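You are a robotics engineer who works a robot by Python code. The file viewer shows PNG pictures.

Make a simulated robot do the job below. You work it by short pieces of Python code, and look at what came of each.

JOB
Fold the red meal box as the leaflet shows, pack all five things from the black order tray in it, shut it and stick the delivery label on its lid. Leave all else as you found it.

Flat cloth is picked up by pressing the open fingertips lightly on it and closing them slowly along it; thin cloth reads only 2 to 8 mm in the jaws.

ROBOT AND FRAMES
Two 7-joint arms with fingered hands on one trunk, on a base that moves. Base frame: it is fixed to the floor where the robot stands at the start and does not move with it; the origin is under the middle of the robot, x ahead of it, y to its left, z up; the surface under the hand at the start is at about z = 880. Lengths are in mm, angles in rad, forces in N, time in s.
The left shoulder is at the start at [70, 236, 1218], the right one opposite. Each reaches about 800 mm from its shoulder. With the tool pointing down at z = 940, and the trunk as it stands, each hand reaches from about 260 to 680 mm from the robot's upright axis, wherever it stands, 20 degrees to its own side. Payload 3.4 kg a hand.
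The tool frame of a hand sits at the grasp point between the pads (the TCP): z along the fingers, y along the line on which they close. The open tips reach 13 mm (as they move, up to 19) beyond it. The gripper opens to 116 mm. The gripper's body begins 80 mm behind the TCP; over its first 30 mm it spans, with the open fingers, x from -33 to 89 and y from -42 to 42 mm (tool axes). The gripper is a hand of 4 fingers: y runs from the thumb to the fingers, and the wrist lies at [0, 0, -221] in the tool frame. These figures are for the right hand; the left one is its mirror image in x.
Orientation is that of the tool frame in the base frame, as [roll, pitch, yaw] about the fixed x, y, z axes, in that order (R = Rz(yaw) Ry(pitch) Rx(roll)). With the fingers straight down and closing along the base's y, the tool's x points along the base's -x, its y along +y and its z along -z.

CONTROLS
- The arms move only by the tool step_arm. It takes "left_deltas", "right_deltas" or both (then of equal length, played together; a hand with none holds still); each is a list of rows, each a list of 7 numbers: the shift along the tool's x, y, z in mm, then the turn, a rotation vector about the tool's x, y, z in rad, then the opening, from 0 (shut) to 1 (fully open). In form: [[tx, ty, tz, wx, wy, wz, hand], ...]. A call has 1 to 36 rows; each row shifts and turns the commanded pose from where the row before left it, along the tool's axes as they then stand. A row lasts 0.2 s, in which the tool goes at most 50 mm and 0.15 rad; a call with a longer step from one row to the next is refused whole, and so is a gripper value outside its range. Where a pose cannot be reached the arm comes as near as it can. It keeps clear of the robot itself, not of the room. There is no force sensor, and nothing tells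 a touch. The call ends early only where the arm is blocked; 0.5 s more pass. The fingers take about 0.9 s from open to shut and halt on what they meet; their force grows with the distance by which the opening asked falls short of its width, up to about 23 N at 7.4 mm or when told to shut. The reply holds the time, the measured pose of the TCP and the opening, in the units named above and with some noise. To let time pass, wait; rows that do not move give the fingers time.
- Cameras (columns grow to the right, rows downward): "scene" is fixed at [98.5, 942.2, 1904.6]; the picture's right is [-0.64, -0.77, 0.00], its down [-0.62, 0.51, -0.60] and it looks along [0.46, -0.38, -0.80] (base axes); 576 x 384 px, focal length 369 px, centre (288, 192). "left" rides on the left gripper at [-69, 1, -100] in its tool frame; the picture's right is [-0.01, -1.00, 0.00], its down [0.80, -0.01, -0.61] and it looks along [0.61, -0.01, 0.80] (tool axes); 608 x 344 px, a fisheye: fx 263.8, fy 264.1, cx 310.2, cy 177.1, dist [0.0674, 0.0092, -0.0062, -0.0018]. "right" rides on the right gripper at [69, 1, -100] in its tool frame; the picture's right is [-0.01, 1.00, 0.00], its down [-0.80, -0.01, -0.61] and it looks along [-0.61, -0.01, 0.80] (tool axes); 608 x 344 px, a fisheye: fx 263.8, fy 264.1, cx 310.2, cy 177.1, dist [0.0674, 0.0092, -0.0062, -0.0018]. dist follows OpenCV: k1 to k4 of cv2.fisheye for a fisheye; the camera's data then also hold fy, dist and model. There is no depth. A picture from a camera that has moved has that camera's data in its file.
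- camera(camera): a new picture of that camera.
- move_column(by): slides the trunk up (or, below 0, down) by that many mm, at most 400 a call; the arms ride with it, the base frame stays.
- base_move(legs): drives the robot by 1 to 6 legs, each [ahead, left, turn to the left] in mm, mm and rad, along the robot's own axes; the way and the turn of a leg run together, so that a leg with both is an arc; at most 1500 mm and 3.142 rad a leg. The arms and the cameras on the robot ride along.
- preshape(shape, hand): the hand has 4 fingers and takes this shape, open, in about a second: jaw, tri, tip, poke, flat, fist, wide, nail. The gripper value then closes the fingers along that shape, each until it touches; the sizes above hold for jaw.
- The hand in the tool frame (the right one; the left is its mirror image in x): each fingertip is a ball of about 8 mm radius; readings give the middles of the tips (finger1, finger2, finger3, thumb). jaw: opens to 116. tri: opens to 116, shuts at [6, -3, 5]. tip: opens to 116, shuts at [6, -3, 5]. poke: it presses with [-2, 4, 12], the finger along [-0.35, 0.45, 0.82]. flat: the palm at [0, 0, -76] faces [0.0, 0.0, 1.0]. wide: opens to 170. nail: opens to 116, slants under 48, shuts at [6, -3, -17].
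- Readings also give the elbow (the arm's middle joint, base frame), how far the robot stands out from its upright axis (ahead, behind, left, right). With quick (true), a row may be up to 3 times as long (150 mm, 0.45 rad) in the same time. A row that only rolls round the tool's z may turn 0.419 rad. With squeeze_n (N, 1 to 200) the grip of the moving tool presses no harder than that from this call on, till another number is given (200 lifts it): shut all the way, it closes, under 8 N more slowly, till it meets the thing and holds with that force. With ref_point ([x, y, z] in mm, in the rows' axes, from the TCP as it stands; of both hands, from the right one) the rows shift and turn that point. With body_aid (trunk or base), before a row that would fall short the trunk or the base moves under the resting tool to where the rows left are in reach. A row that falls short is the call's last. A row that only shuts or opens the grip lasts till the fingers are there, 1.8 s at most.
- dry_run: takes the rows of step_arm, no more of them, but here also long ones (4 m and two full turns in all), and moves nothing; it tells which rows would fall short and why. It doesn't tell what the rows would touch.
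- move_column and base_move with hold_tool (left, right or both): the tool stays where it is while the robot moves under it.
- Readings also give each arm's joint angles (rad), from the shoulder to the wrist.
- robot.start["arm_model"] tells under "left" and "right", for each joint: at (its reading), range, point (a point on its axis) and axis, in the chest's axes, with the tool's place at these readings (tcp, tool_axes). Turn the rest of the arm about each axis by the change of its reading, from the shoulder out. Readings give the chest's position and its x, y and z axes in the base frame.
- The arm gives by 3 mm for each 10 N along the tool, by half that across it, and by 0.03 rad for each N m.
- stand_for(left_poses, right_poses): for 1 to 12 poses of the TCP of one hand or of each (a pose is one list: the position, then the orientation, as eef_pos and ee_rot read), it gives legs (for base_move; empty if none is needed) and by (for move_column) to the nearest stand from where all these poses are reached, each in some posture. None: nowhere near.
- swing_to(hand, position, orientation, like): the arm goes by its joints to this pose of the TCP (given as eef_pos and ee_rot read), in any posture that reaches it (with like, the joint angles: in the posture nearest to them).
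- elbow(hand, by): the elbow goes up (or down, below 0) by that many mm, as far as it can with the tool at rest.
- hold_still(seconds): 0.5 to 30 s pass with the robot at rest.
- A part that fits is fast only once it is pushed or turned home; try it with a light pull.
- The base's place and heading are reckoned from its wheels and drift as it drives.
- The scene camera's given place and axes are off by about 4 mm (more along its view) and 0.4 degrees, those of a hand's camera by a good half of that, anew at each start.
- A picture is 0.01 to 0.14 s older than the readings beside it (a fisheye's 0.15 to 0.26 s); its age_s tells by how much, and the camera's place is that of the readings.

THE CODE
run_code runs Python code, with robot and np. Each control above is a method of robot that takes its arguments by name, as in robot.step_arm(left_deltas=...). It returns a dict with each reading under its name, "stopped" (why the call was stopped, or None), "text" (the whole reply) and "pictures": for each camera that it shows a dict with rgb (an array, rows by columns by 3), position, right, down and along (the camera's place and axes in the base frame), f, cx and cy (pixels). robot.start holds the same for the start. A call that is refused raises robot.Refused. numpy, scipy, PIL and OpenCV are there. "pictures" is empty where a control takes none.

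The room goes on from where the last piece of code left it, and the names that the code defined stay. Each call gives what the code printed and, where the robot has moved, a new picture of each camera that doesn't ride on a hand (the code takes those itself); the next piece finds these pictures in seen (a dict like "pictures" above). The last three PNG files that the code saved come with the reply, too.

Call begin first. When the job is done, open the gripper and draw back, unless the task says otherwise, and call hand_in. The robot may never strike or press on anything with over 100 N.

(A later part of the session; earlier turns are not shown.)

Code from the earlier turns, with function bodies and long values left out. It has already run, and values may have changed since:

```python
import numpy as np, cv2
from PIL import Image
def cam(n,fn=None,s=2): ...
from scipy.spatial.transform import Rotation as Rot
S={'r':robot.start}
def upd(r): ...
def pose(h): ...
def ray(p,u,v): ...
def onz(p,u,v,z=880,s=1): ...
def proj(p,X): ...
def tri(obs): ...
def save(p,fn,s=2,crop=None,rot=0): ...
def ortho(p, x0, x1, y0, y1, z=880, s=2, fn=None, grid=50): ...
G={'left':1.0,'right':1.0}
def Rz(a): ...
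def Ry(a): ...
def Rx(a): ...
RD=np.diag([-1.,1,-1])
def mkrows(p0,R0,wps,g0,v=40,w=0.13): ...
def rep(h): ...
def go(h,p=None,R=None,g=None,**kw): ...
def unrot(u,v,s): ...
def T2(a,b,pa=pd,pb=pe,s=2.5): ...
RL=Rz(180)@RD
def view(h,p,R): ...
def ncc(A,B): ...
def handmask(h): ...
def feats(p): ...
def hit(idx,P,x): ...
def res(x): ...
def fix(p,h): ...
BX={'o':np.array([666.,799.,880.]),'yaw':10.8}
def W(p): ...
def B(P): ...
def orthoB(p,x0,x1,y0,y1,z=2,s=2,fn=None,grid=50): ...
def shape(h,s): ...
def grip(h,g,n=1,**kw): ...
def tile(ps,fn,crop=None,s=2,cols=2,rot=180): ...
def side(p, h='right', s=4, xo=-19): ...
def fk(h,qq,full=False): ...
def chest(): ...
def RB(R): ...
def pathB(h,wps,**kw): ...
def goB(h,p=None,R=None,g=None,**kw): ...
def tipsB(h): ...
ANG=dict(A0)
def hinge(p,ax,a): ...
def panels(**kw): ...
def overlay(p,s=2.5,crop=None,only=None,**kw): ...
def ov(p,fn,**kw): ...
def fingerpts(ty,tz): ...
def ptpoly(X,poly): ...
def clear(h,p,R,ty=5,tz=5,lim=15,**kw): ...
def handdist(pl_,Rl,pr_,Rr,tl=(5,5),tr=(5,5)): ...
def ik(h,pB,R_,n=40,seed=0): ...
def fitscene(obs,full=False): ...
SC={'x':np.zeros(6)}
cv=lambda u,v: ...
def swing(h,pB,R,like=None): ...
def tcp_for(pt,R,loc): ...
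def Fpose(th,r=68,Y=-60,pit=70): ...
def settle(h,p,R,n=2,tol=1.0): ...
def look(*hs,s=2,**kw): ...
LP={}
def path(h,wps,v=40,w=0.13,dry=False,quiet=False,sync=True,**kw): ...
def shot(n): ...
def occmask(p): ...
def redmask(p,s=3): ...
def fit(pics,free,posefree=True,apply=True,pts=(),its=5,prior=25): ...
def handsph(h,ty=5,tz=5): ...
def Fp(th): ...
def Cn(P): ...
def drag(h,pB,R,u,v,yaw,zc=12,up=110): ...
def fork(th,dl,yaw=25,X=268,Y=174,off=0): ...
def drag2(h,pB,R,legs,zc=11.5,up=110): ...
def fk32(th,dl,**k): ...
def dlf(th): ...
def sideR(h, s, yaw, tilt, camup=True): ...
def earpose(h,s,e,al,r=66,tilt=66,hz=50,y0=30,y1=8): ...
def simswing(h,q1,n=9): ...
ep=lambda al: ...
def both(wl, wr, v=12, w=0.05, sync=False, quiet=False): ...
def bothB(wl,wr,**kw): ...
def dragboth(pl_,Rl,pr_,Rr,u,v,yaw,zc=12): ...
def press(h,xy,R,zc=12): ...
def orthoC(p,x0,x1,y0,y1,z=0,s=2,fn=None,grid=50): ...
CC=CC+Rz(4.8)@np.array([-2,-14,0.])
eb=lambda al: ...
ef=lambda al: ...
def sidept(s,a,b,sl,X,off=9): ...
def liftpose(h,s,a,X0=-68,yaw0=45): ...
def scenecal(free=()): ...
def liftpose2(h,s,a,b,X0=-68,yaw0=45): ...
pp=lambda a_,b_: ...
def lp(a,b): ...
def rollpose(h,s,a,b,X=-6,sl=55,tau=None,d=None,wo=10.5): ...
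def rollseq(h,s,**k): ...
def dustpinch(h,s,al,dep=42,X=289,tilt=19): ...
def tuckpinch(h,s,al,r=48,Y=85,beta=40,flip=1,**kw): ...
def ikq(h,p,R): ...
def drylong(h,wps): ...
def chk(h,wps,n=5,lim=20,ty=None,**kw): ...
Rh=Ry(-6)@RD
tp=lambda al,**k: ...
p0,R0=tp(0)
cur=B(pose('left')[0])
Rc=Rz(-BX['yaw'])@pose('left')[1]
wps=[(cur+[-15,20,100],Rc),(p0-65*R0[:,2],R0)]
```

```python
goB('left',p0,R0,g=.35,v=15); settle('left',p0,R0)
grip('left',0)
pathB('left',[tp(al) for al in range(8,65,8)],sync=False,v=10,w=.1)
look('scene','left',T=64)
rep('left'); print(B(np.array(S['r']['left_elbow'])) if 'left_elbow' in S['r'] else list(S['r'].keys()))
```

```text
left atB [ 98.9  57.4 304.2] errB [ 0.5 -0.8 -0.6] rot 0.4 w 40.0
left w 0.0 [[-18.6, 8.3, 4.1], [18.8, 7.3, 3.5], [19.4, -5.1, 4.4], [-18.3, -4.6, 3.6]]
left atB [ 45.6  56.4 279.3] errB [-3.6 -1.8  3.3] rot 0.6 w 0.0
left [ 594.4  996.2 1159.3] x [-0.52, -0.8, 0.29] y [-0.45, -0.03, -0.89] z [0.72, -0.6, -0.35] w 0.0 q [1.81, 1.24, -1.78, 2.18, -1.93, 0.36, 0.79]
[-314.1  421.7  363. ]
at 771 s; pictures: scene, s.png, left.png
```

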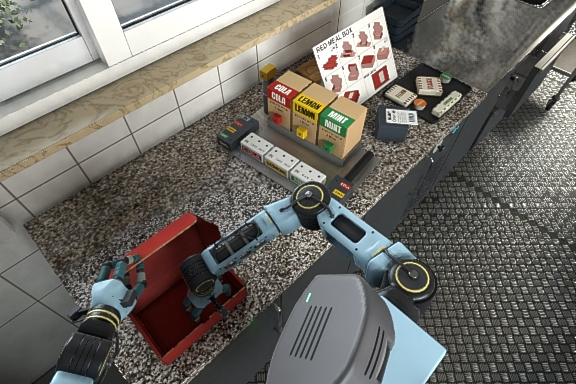

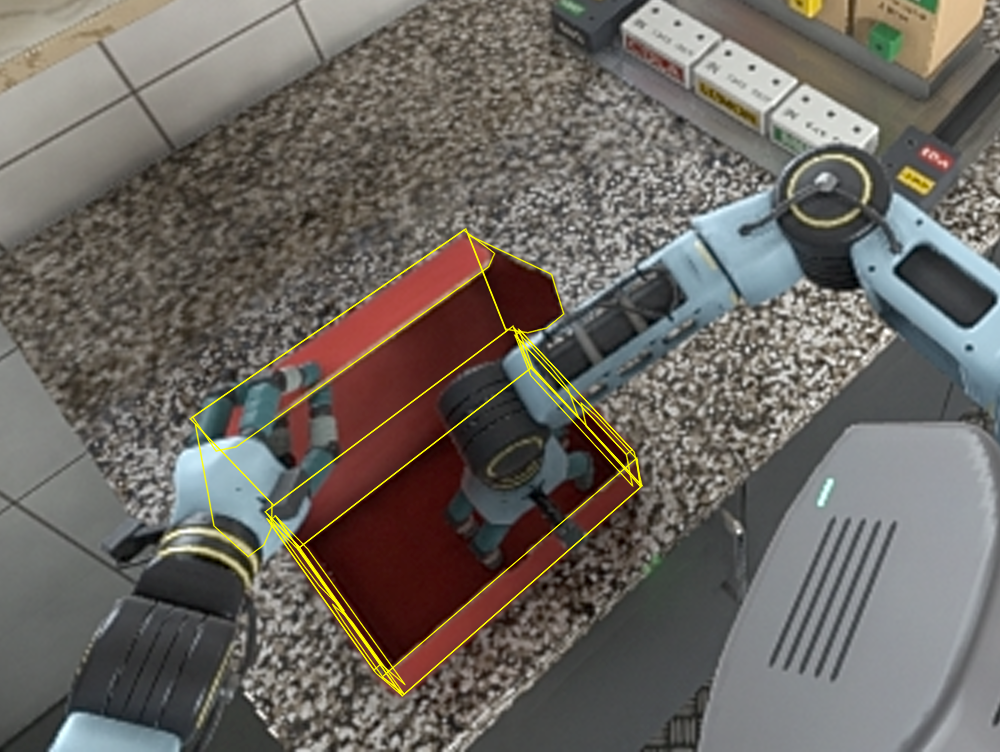

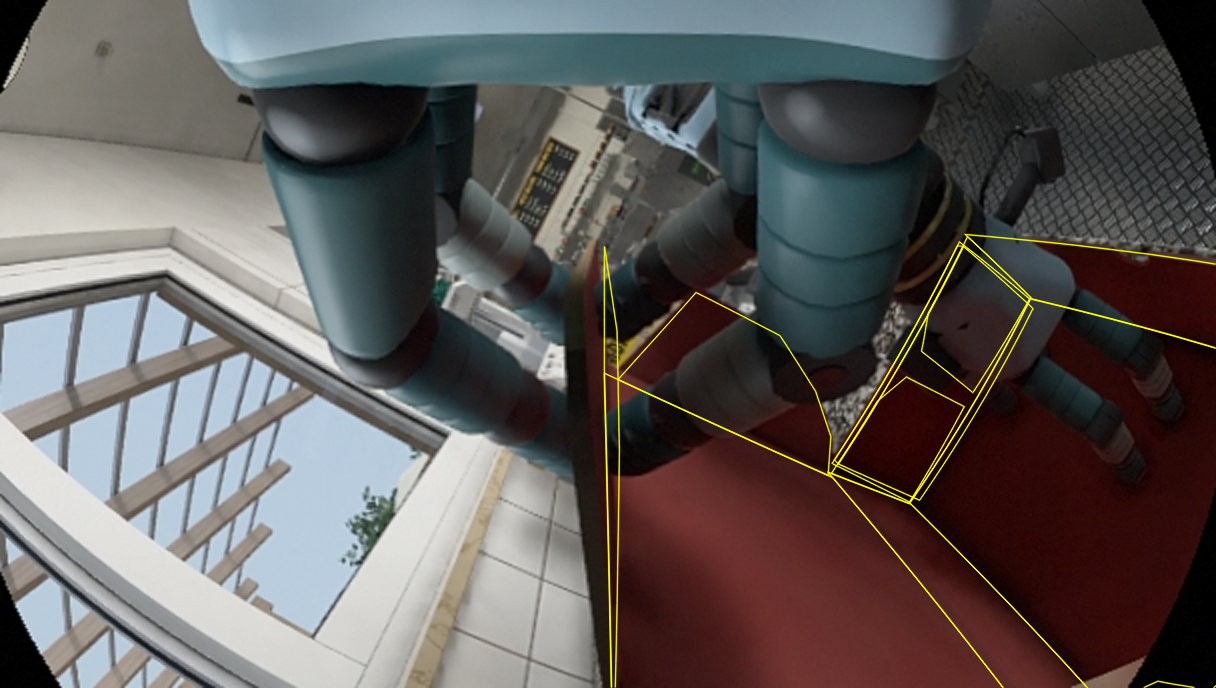

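```python
pathB('left',[tp(al) for al in (72,79,86,93,100)],sync=False,v=10,w=.1)
look('left',T=100); rep('left')
pathB('left',[tp(al) for al in (93,86,79,72,64)],sync=False,v=10,w=.1)
grip('left',.4)
p,R=tp(64); goB('left',p-70*R[:,2],R,sync=False,v=20)
ANG['T']=62
import shutil; shutil.copy('left.png','l0.png')
look('scene','left'); rep('left')
fit([LP['scene'],LP['left']],['DL','DR','lid','T'],apply=False)
```

```text
left atB [ 41.8  58.6 246.8] errB [-1.8  0.4  3.6] rot 0.5 w 0.0
left [ 590.5  998.2 1126.8] x [-0.59, -0.8, -0.1] y [0.15, 0.01, -0.99] z [0.8, -0.59, 0.12] w 0.0 q [0.24, 0.96, -0.49, 2.17, -2.88, 0.07, 0.6]
left atB [ 48.2  57.8 276.3] errB [-1.  -0.4  0.3] rot 0.3 w 0.0
left w 46.0 [[-18.7, 31.7, 5.8], [19.3, 31.0, 5.3], [19.6, -30.2, 4.0], [-18.8, -31.4, 5.1]]
left atB [  0.4 102.6 300.5] errB [-1.3 -0.7 -0.3] rot 0.3 w 46.6
left [ 546.4 1039.5 1180.5] x [-0.52, -0.8, 0.3] y [-0.46, -0.03, -0.89] z [0.72, -0.6, -0.35] w 46.6 q [0.75, 1.44, -0.57, 2.32, -1.62, 0.56, 0.43]
fit d [-2.   1.7 -0.1] {'DL': '66.0±25.0', 'DR': '63.8±0.9', 'lid': '1.0±0.3', 'T': '65.7±0.5'} n [87, 80] med 0.54
at 779 s; pictures: scene, l0.png, s.png, left.png
```

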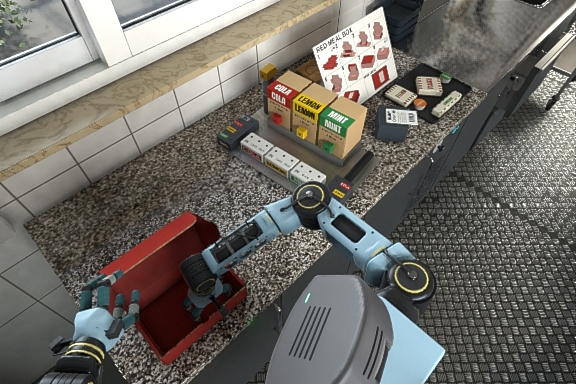

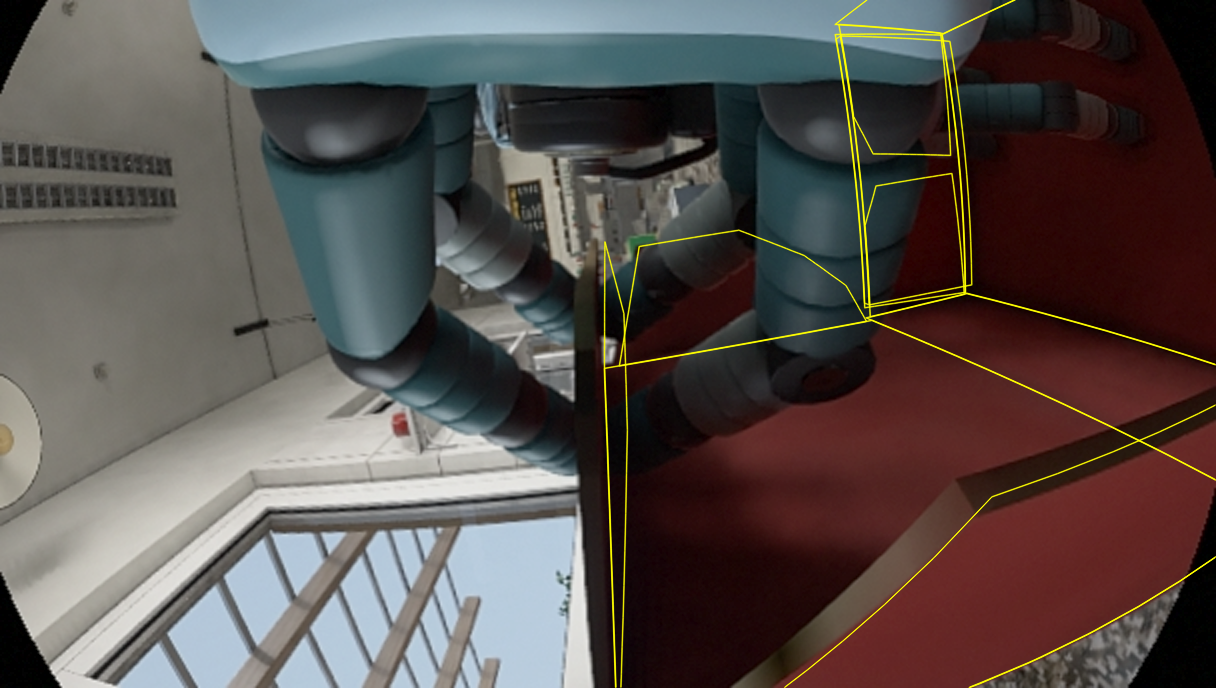

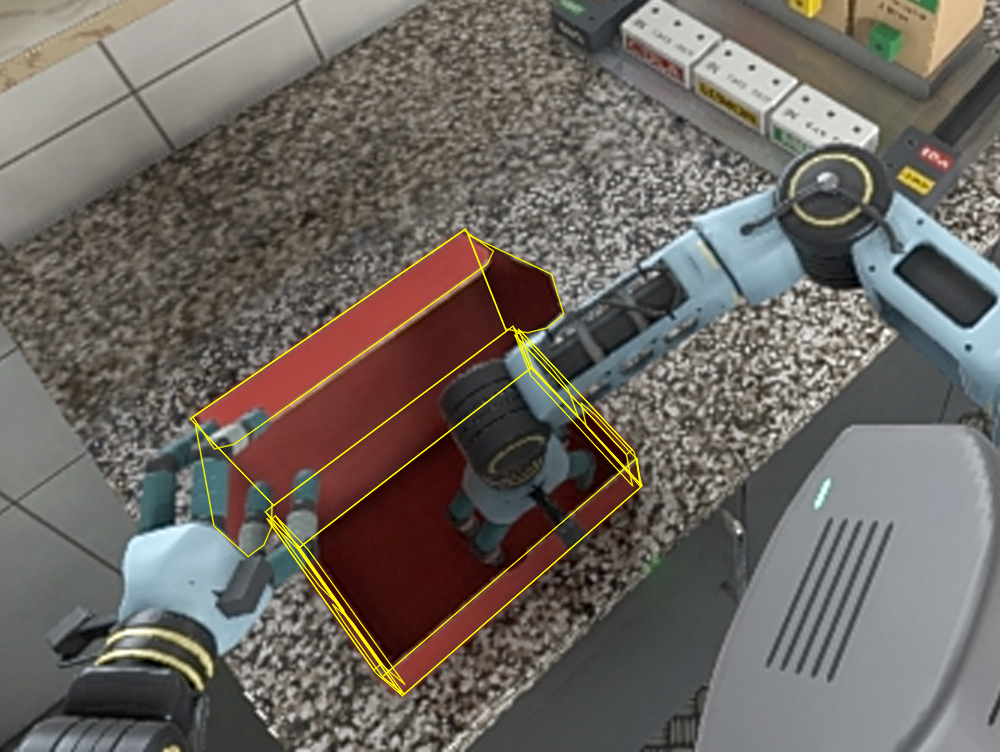

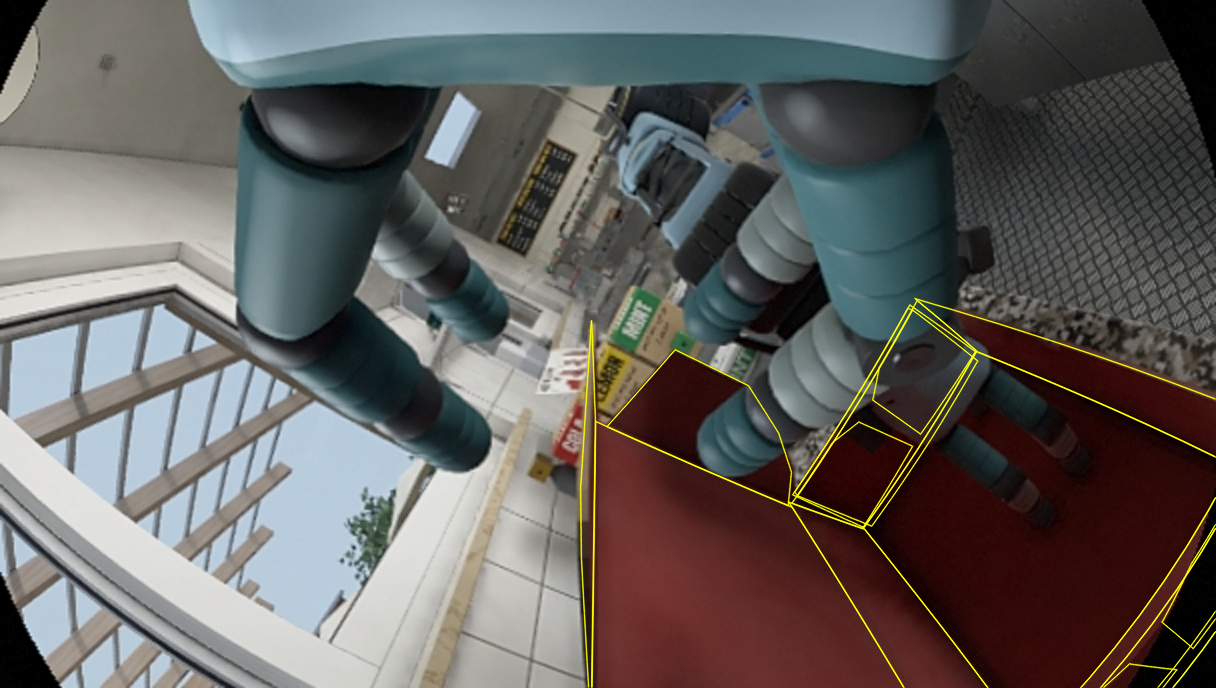

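```python
ANG['T']=64
seq=[tp(64+28*f,lid=2.5-58*f) for f in np.linspace(0,1,11)]
back=[tp(92-28*f,lid=-55.5+33*f) for f in np.linspace(0,1,6)[1:]]
print([clear('left',*tp(64+28*f,lid=2.5-58*f),ty=8,T=64+28*f,lid=2.5-58*f) for f in (0,.5,1)])
if drylong('left',seq+back):
    goB('left',*seq[0],v=15); settle('left',*seq[0]); grip('left',0)
    pathB('left',seq[1:],sync=False,v=10,w=.1)
    look('scene',T=92,lid=-55.5)
```

```text
['T -1t', 'T -1t', 'T -1t']
every row is in reach
left atB [ 49.8  59.  275.2] errB [ 0.6  0.8 -0.8] rot 0.3 w 46.6
left w 2.5 [[-18.8, 5.8, 3.7], [18.8, 4.8, 3.3], [18.7, -9.6, 1.5], [-17.9, -6.6, 3.4]]
left atB [210.1  58.5 213.4] errB [0.1 0.3 0.8] rot 0.2 w 2.2
at 790 s; pictures: scene, s.png
```

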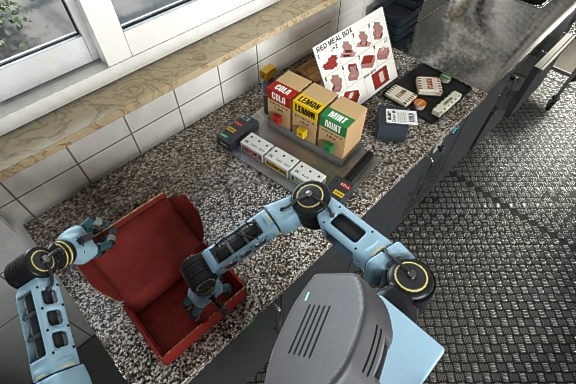

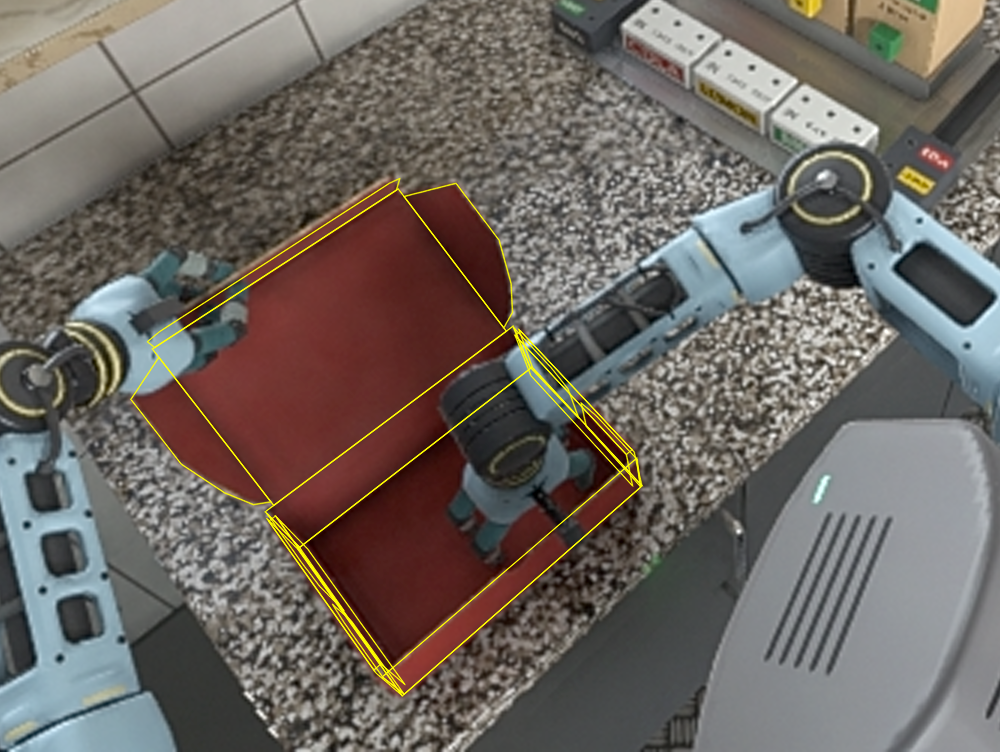

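```python
pathB('left',back,sync=False,v=10,w=.1)
grip('left',.5)
p,R=back[-1]; goB('left',p-90*R[:,2],R,sync=False,v=20)
ANG['lid']=-22
look('scene','left'); rep('left')
fit([LP['scene'],LP['left']],['DL','DR','lid','T'],apply=False)
```

```text
left atB [136.8  57.9 274.1] errB [ 1.2 -0.3 -1.8] rot 0.1 w 2.9
left w 57.7 [[-19.2, 36.2, 4.9], [18.4, 36.1, 3.2], [19.0, -38.2, 4.6], [-19.2, -37.2, 4.1]]
left atB [ 91.2 116.6 330.3] errB [-2.4  0.5 -0.3] rot 0.3 w 57.8
left [ 636.2 1059.1 1210.3] x [-0.34, -0.79, 0.51] y [-0.79, -0.05, -0.61] z [0.51, -0.61, -0.61] w 57.8 q [1.23, 0.87, -0.7, 1.64, -1.49, 1.31, 0.4]
fit d [-2.6  1.7 -0.7] {'DL': '66.6±0.9', 'DR': '64.5±0.8', 'lid': '-28.0±0.4', 'T': '66.0±0.7'} n [164, 84] med 0.63
at 795 s; pictures: scene, s.png, left.png
```

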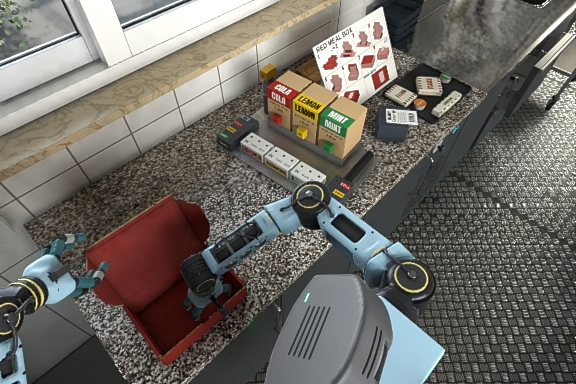

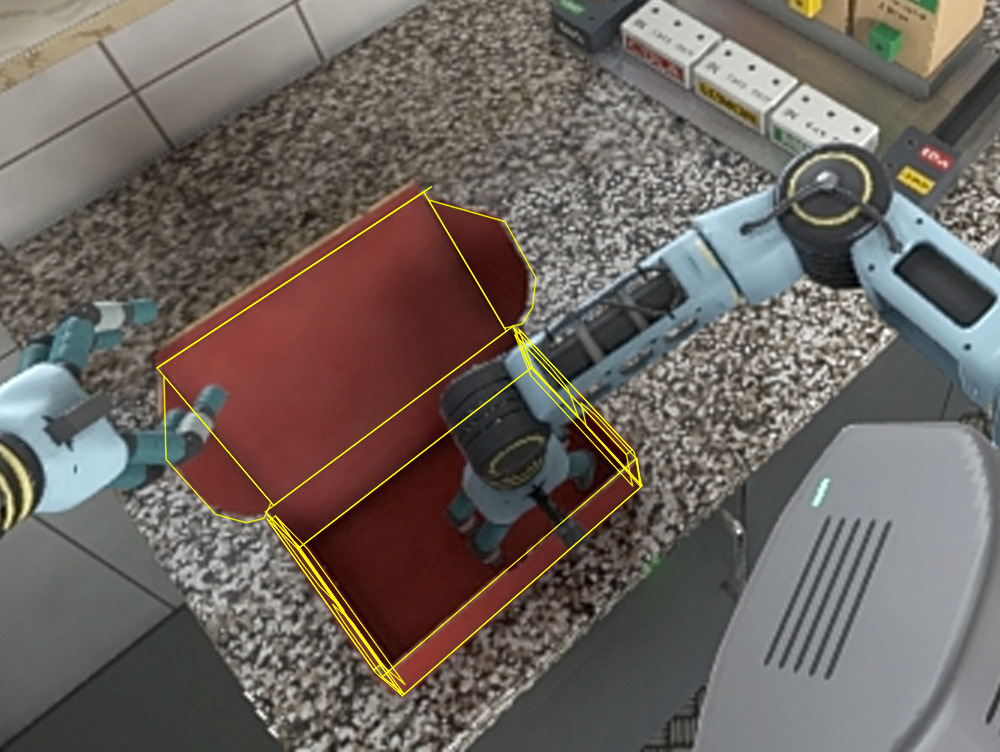

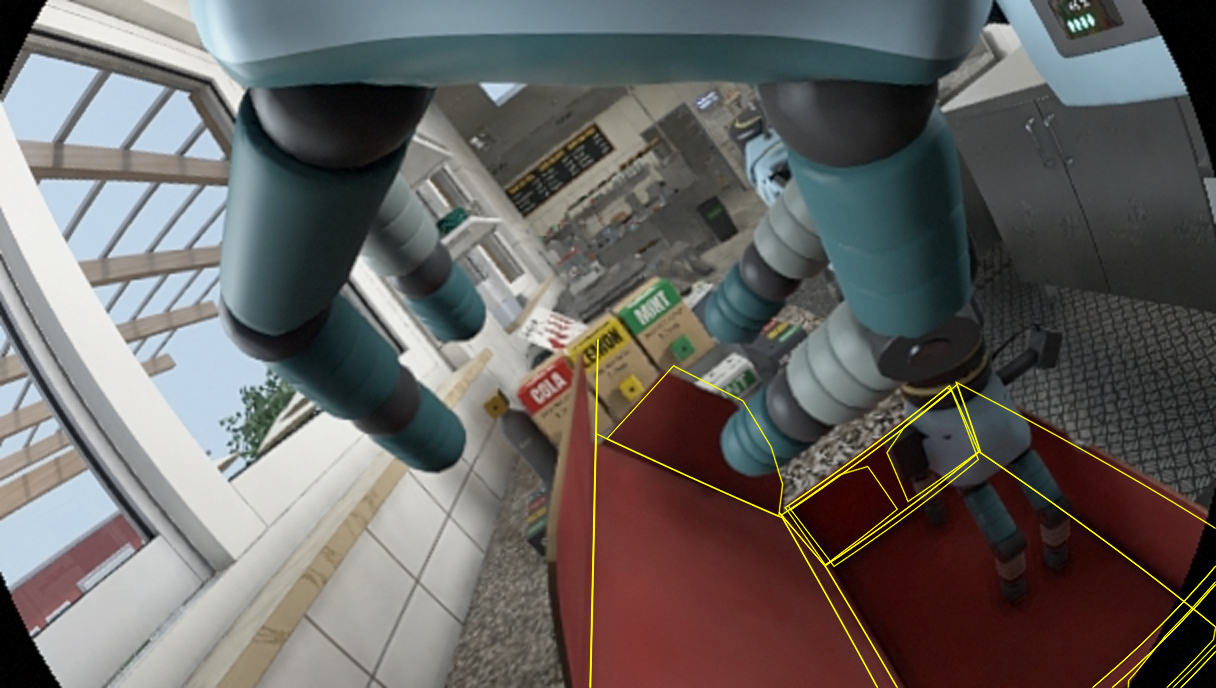

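```python
ANG.update(lid=-28,T=65,DL=66,DR=64)
goB('right',[-32,-42,40],Rh,sync=False,v=8)
pathB('right',[([-35,-50,150],RD),([-70,-200,270],RD)],v=35)
pathB('left',[([20,230,340],None)],v=30)
k=ik('left',[-70,250,290],RL)
rep('left');rep('right')
look('scene')
```

```text
right atB [-30.3 -42.4  38.7] errB [ 1.7 -0.4 -1.3] rot 0.3 w 85.9
right atB [ -73.7 -200.2  269.4] errB [-3.7 -0.2 -0.6] rot 0.2 w 85.9
left atB [ 20.9 230.9 338.9] errB [ 0.9  0.9 -1.1] rot 0.0 w 57.8
  margin 0.39 [-0.39, 2.17, 0.67, 1.81, 2.15, -1.61, -1.02] elbowB [-341.2  386.7  482.9]
  margin 0.33 [-0.31, 2.23, 0.55, 1.81, -0.93, 1.56, 2.08] elbowB [-347.   377.2  498.7]
  margin 0.15 [2.24, 1.14, -1.81, 1.81, -1.21, 1.86, 2.24] elbowB [-312.5  408.4  415.9]
  margin 0.13 [2.19, 1.14, -1.75, 1.81, 1.92, -1.88, -0.89] elbowB [-310.1  409.   411. ]
left [ 558.9 1168.9 1218.9] x [-0.34, -0.79, 0.51] y [-0.8, -0.05, -0.6] z [0.5, -0.61, -0.61] w 57.8 q [1.03, 1.27, -0.48, 1.74, -1.17, 1.36, 0.2]
right [ 491.   733.1 1149.4] x [-1.0, -0.06, -0.0] y [-0.06, 1.0, 0.0] z [0.0, 0.0, -1.0] w 85.9 q [1.87, 0.76, -1.41, 1.9, 1.9, -1.84, -0.35]
at 801 s; pictures: scene, s.png
```

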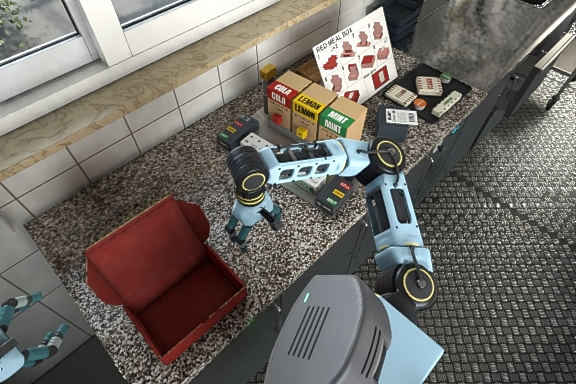

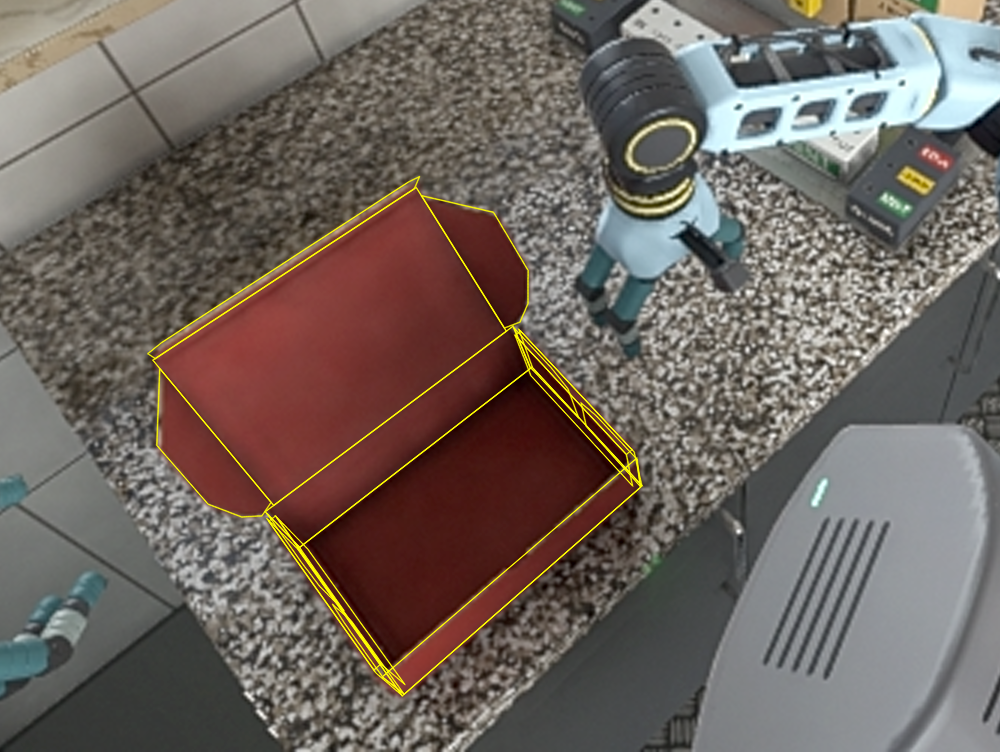

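```python
k=ik('left',[-75,235,255],RL)
q1=[a[1] for a in k if a[1][4]>1 and a[1][0]>1][0]; print(q1)
simswing('left',q1)
print({k:v for k,v in S['r'].items() if 'base' in k or 'chest' in k or 'column' in k})
```

```text
margin 0.42 [-0.43, 2.15, 0.65, 1.92, 2.11, -1.53, -0.95] elbowB [-337.4  390.6  474.8]
  margin 0.35 [-0.35, 2.21, 0.55, 1.92, -0.97, 1.47, 2.15] elbowB [-342.3  381.2  491.3]
  margin 0.22 [2.14, 1.17, -1.78, 1.91, -1.26, 1.79, 2.31] elbowB [-311.4  412.4  401.4]
  margin 0.20 [2.08, 1.17, -1.72, 1.91, 1.87, -1.81, -0.83] elbowB [-309.5  412.9  396.3]
[ 2.1  1.2 -1.7  1.9  1.9 -1.8 -0.8]
   tcp [ 18.  229.  339.8] C [170.5  -0.3 339.8] wristC [ 70.7 143.8 475. ] elbC [-176.7  206.9  308.5] 
   tcp [ 26.4 157.8 436.8] C [177.4 -71.7 436.8] wristC [ 76.6 121.4 476.7] elbC [-168.8  204.6  316.1] 
   tcp [ 39.4 143.6 528.9] C [190.1 -86.2 528.9] wristC [ 80.8  99.5 478.3] elbC [-161.9  202.3  325.1] 
   tcp [ 74.2 171.6 578.7] C [225.5 -59.  578.7] wristC [ 83.3  78.8 479.6] elbC [-156.4  200.   335.3] 
   tcp [121.2 211.5 563.4] C [273.4 -20.1 563.4] wristC [ 84.3  59.7 480.4] elbC [-152.2  197.8  346.4] 
   tcp [149.4 237.8 487.2] C [302.1   5.5 487.2] wristC [ 84.   42.7 480.4] elbC [-149.7  195.7  358.2] 
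   tcp [127.3 242.8 381.2] C [280.2  11.  381.2] wristC [ 82.6  28.1 479.8] elbC [-148.9  193.8  370.7] 
   tcp [ 45.4 236.2 291.1] C [198.1   6.2 291.1] wristC [ 80.5  16.4 478.4] elbC [-149.9  192.1  383.4] 
   tcp [-75. 235. 255.] C [ 77.7   7.7 255. ] wristC [ 77.6   7.8 476.4] elbC [-152.8  190.6  396.3] 
{'chest position': [74.3, 841.2, 1214.4], 'chest axes': [[0.9964, 0.085, -0.0025], [-0.085, 0.9964, -0.0008], [0.0024, 0.001, 1.0]]}
at 801 s; pictures: none, as the robot has not moved
```

```python
swing('left',[-75,235,255],RL,q1)
r=upd(robot.move_column(by=50)); print(r['text'])
q=shot('scene'); save(q,'a.png',s=4,crop=(340,0,576,220))
ortho(q,-200,1000,-1100,300,z=880,s=.8,fn='b.png',grid=100);
q=shot('right'); save(q,'c.png',s=2,rot=180)
```

```text
None
left [ 462.1 1167.1 1134.2] x [1.0, 0.06, 0.0] y [0.06, -1.0, 0.0] z [0.0, -0.0, -1.0] w 58.1 q [2.01, 1.18, -1.62, 1.93, 1.86, -1.84, -0.81]
time_s: 806.4
left_eef_pos: [462.2, 1168.4, 1185.5]
left_ee_rot: [3.141, -0.001, 0.06]
left_width: 58.1
left_shape: jaw
left_fingertips: [[-18.2, 37.3, 5.5], [19.1, 37.2, 3.9], [18.4, -36.7, 5.3], [-19.2, -37.2, 4.1]]
left_joint angles: [2.028, 1.182, -1.646, 1.929, 1.859, -1.831, -0.815]
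left_elbow: [219.6, 1333.6, 1320.3]
right_eef_pos: [493.9, 733.0, 1199.9]
right_ee_rot: [3.14, 0.001, -3.082]
right_width: 85.9
right_shape: jaw
right_fingertips: [[19.7, 51.2, 3.8], [-18.9, 51.0, 5.0], [-19.3, -50.7, 4.7], [18.1, -52.1, 4.7]]
right_joint angles: [1.881, 0.759, -1.428, 1.895, 1.904, -1.827, -0.351]
right_elbow: [379.4, 462.2, 1334.6]
trunk travel left (down, up): [-774.0, 166.0]
robot x, y, heading: [72.6, 839.7, 0.089]
stands out: [468.0, 263.0, 545.0, 468.0]
chest position: [74.9, 840.0, 1265.7]
chest axes: [[0.9964, 0.085, -0.0027], [-0.085, 0.9964, -0.0006], [0.0027, 0.0008, 1.0]]
at 806 s; pictures: scene, a.png, b.png, c.png
```

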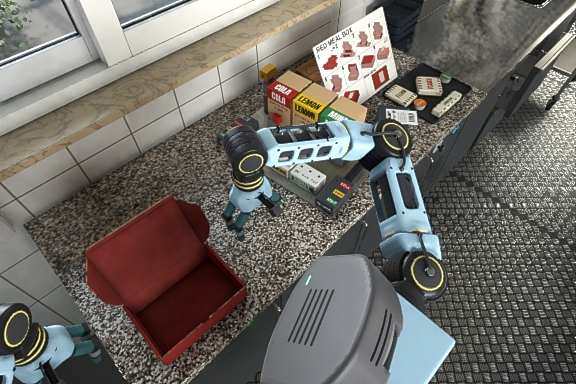

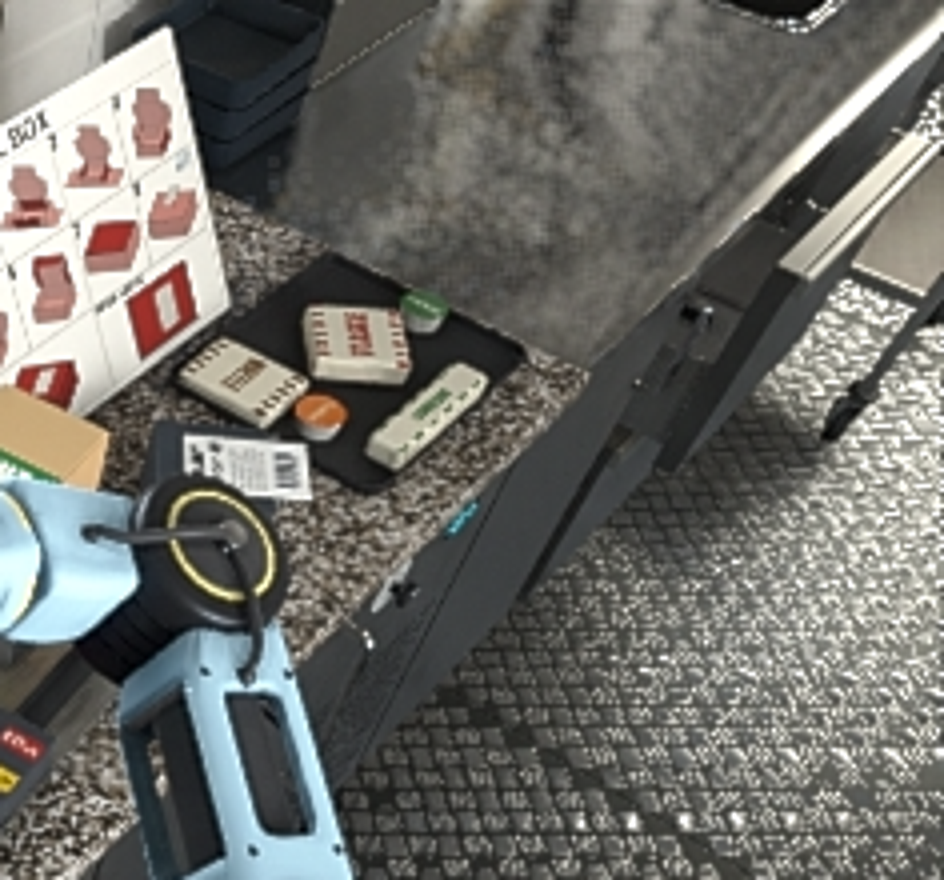

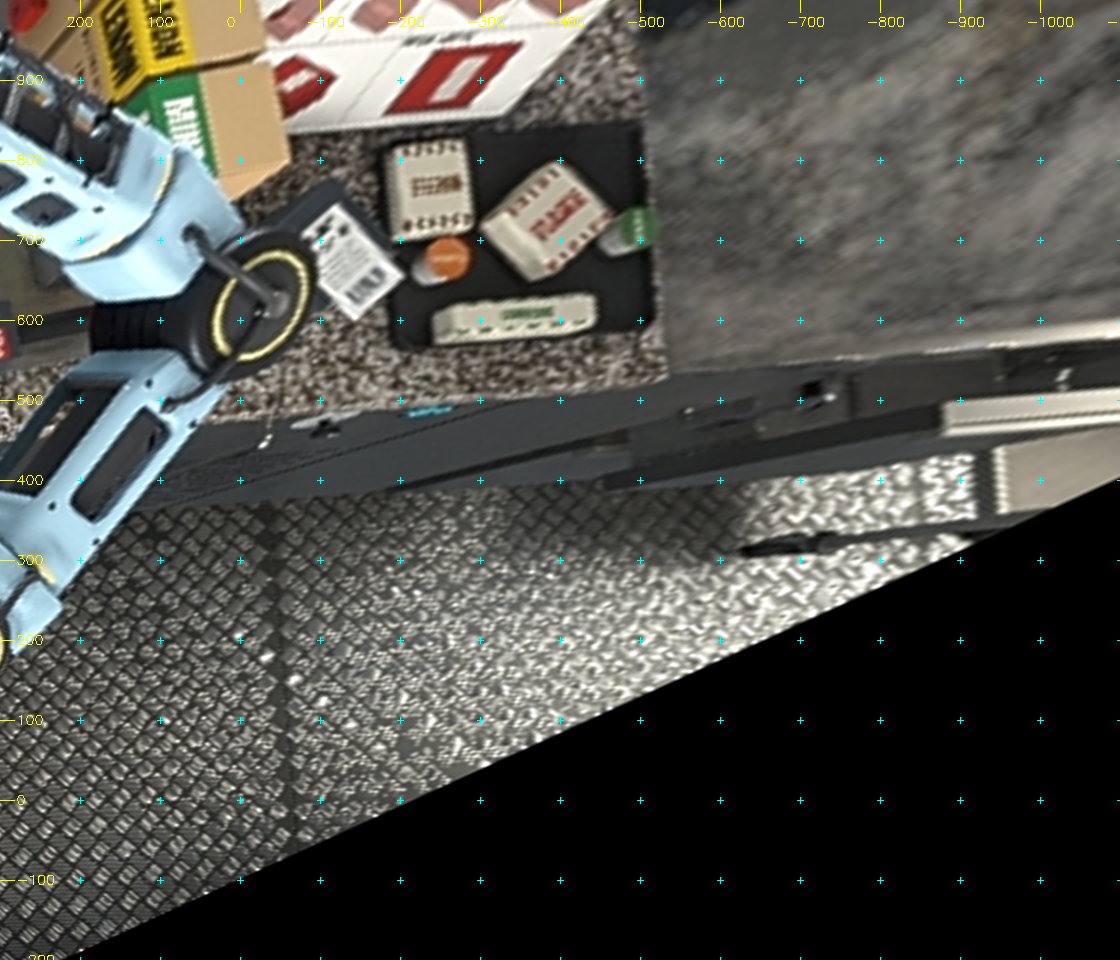

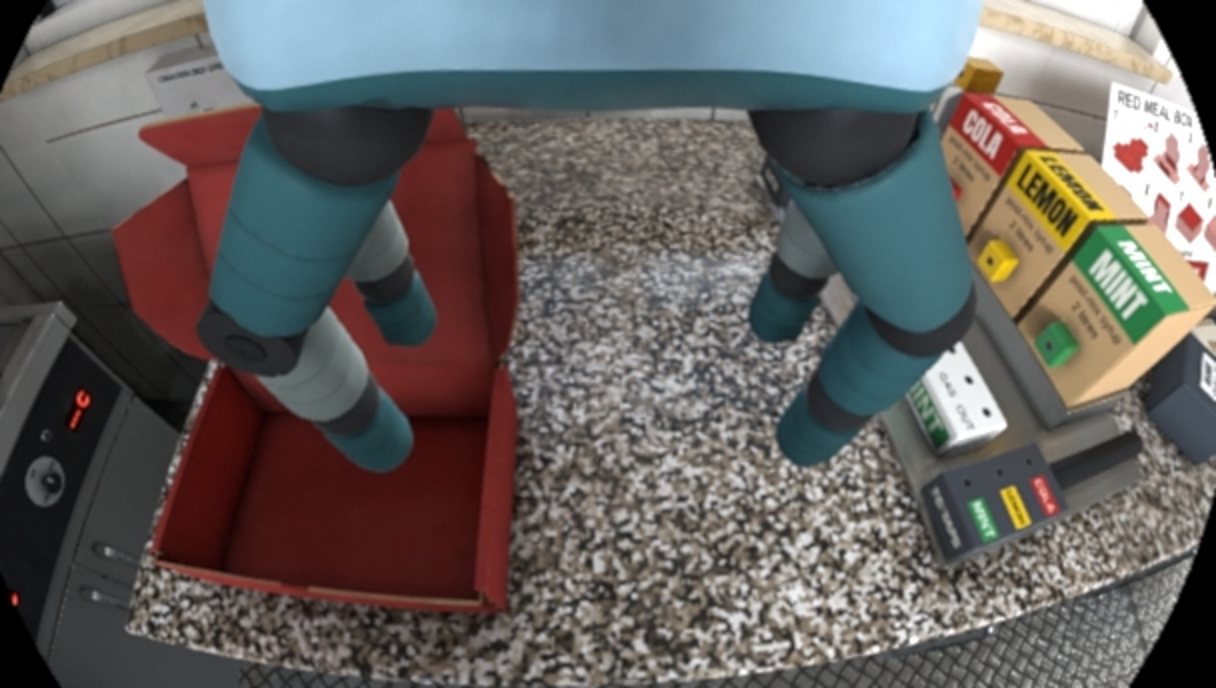

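```python
q=shot('scene')
def px(u,v): return 340+u/4, v/4
for z in (0,100,200): print('panel foot',z,Cn(onz(q,*px(665,465),z=z)))
for z in (700,800,850): print('panel top',z,Cn(onz(q,*px(785,268),z=z)))
print('caster',Cn(onz(q,*px(830,437),z=0)))
def basep(): 
    t=[l for l in S['r']['text'].split('\n') if l.startswith('robot x, y')][0]; return np.array(eval(t.split(':')[1]))
BOXSTAND=basep(); BX0=dict(BX); SC0=SC['x'].copy(); print(BOXSTAND,BX0)
r=upd(robot.base_move(legs=[[-10,-950,0]])); print(r['stopped'],basep(),Cn([*basep()[:2],880]))
q=shot('right'); save(q,'c.png',s=2,rot=180)
q=shot('left'); save(q,'d.png',s=2,rot=180)
```

```text
panel foot 0 [   22.9 -2858.9  -880. ]
panel foot 100 [    5.9 -2716.8  -780. ]
panel foot 200 [  -11.  -2574.7  -680. ]
panel top 700 [  -32.  -2361.8  -180. ]
panel top 800 [  -54.2 -2178.2   -80. ]
panel top 850 [  -65.3 -2086.4   -30. ]
caster [ -167.7 -3163.5  -880. ]
[ 72.6 839.7   0.1] {'o': array([552.4, 937.1, 880. ]), 'yaw': np.float64(3.5498853627756595)}
None [ 139.1 -132.     0.1] [ -353.7 -1259.7     0. ]
at 812 s; pictures: scene, c.png, d.png
```

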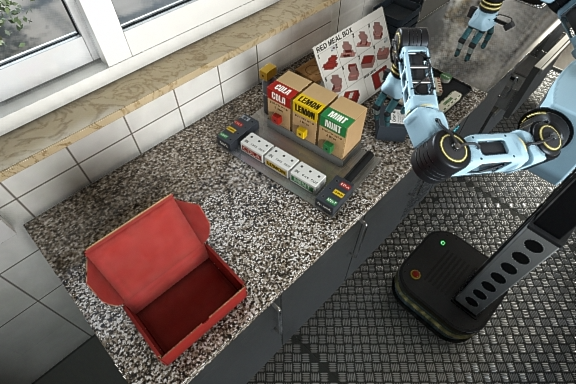

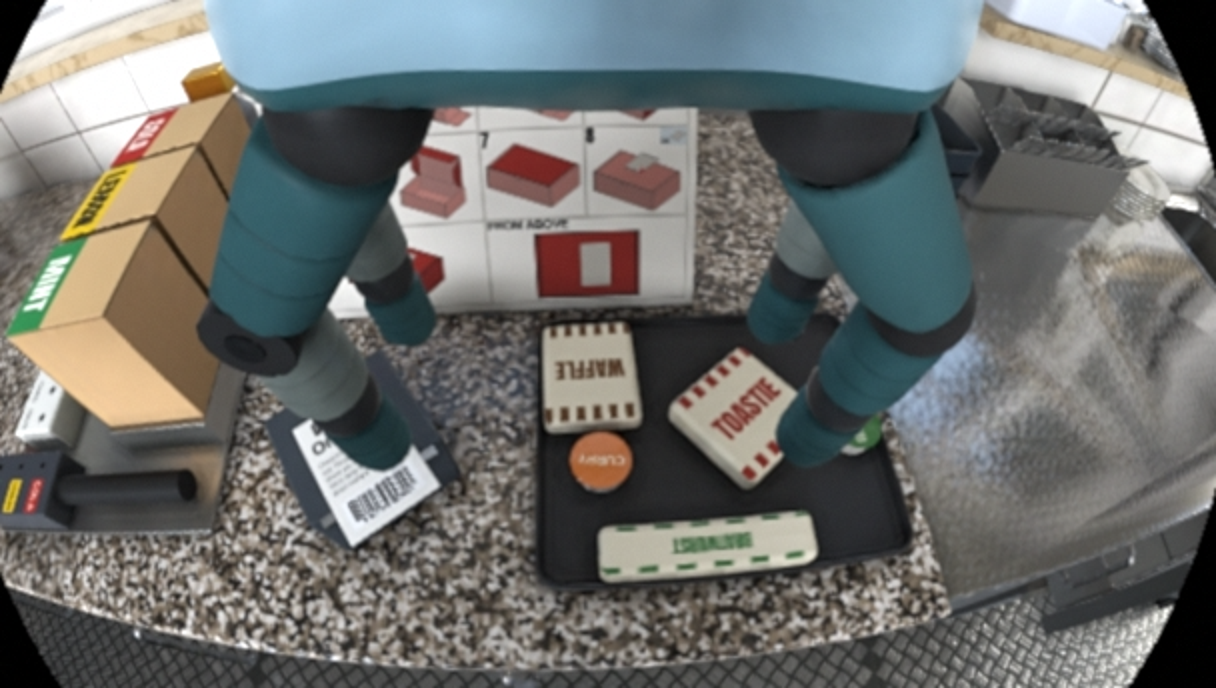

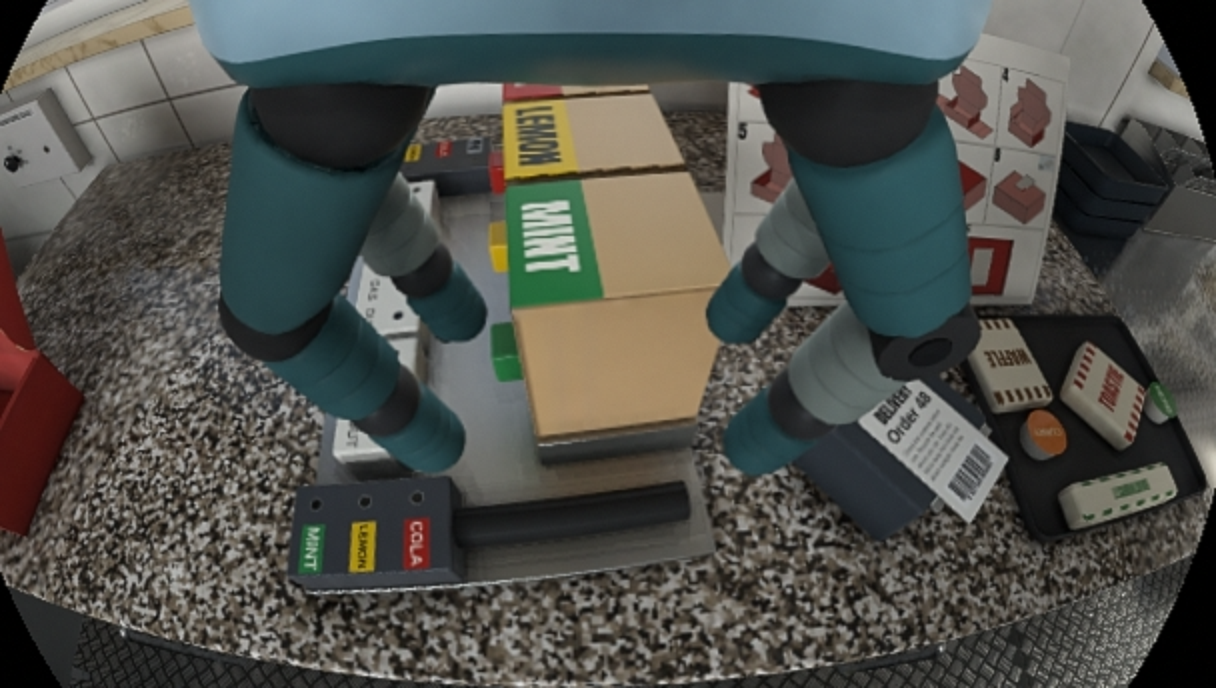

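```python
r=upd(robot.base_move(legs=[[0,-255,0]])); print(r['stopped'],basep().tolist(),Cn([*basep()[:2],880]))
def Cw(u,v,z): return CC+Rz(4.8)@np.array([u,v,z])
print(CC, Cn(Cw(10,20,30)))
RC=lambda R: Rz(4.8)@R
go('left',Cw(120,-1370,215),RC(RL),g=1); go('right',Cw(120,-1640,215),RC(RD),g=1)
upd(robot.hold_still(seconds=.5))
t1=shot('left'); t2=shot('right'); save(t1,'c.png',s=2,rot=180); save(t2,'d.png',s=2,rot=180)
```

```text
None [153.5, -393.8, 0.066] [ -361.3 -1521.8     0. ]
[ 386.2 1152.9  880. ] [10. 20. 30.]
left atB [   -2.8 -1138.7   214.6] errB [-0.1  2.7 -0.4] rot 0.2 w 115.9
right atB [    5.4 -1411.    216.7] errB [2.1 0.4 1.7] rot 0.1 w 116.0
at 818 s; pictures: scene, c.png, d.png
```

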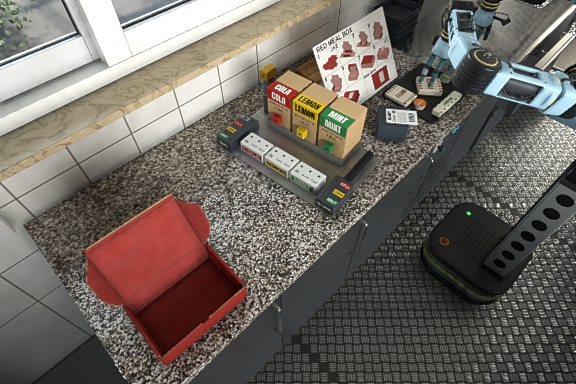

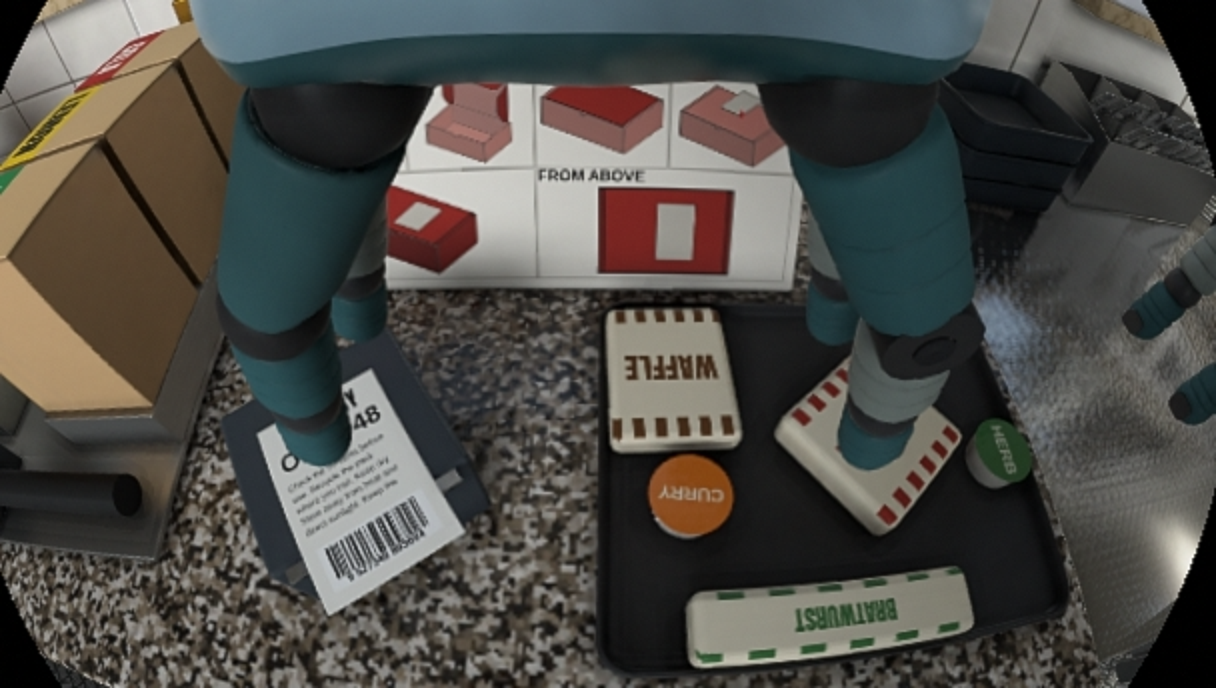

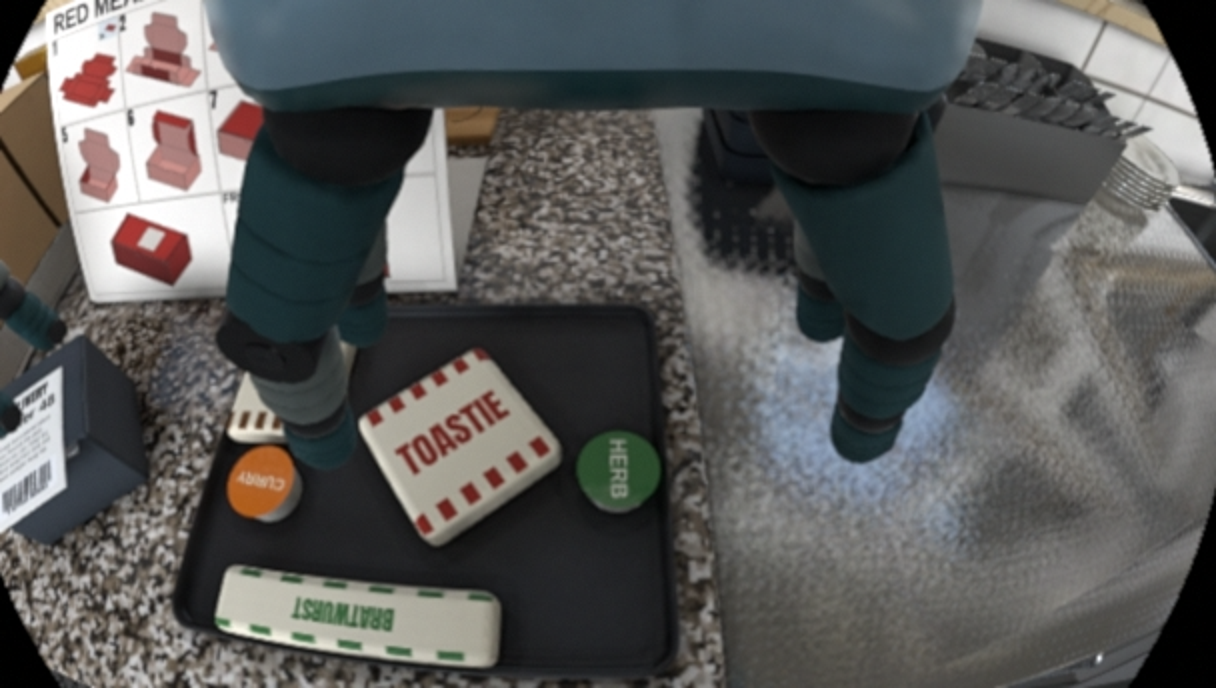

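```python
def T2(a,b,pa=None,pb=None):
    X,e=tri([(pa or t1,*unrot(*a,2)),(pb or t2,*unrot(*b,2))]); return Cn(X),e
print('curry',T2((691,493),(260,482)))
print('herb',T2((1000,451),(619,468)))
print('brat text',T2((846,613),(343,613)))
print('brat mark',T2((730,595),(250,571)), T2((708,658),(222,622)))
print('toastie mark',T2((888,515),(424,524)),T2((950,435),(539,445)))
print('waffle mark',T2((617,428),(240,419)))
ims=[orthoC(p,20,340,-1720,-1340,z=30,s=2) for p in (t1,t2)]
Image.fromarray(np.concatenate(ims,1)).save('a.png')
```

```text
curry (array([  157.2, -1424.3,    25.2]), [0.8, 0.8])
herb (array([  175.3, -1656.6,    21.5]), [0.1, 0.1])
brat text (array([   81.1, -1503.9,    32. ]), [0.3, 0.3])
brat mark (array([   96.8, -1439.5,    33.1]), [0.2, 0.2]) (array([   64.6, -1425.9,    30.8]), [0.0, 0.0])
toastie mark (array([  135.6, -1543.8,    30.5]), [0.0, 0.0]) (array([  186.4, -1608.4,    31.1]), [0.2, 0.2])
waffle mark (array([  207.1, -1382.2,    14.1]), [0.1, 0.1])
at 818 s; pictures: a.png
```

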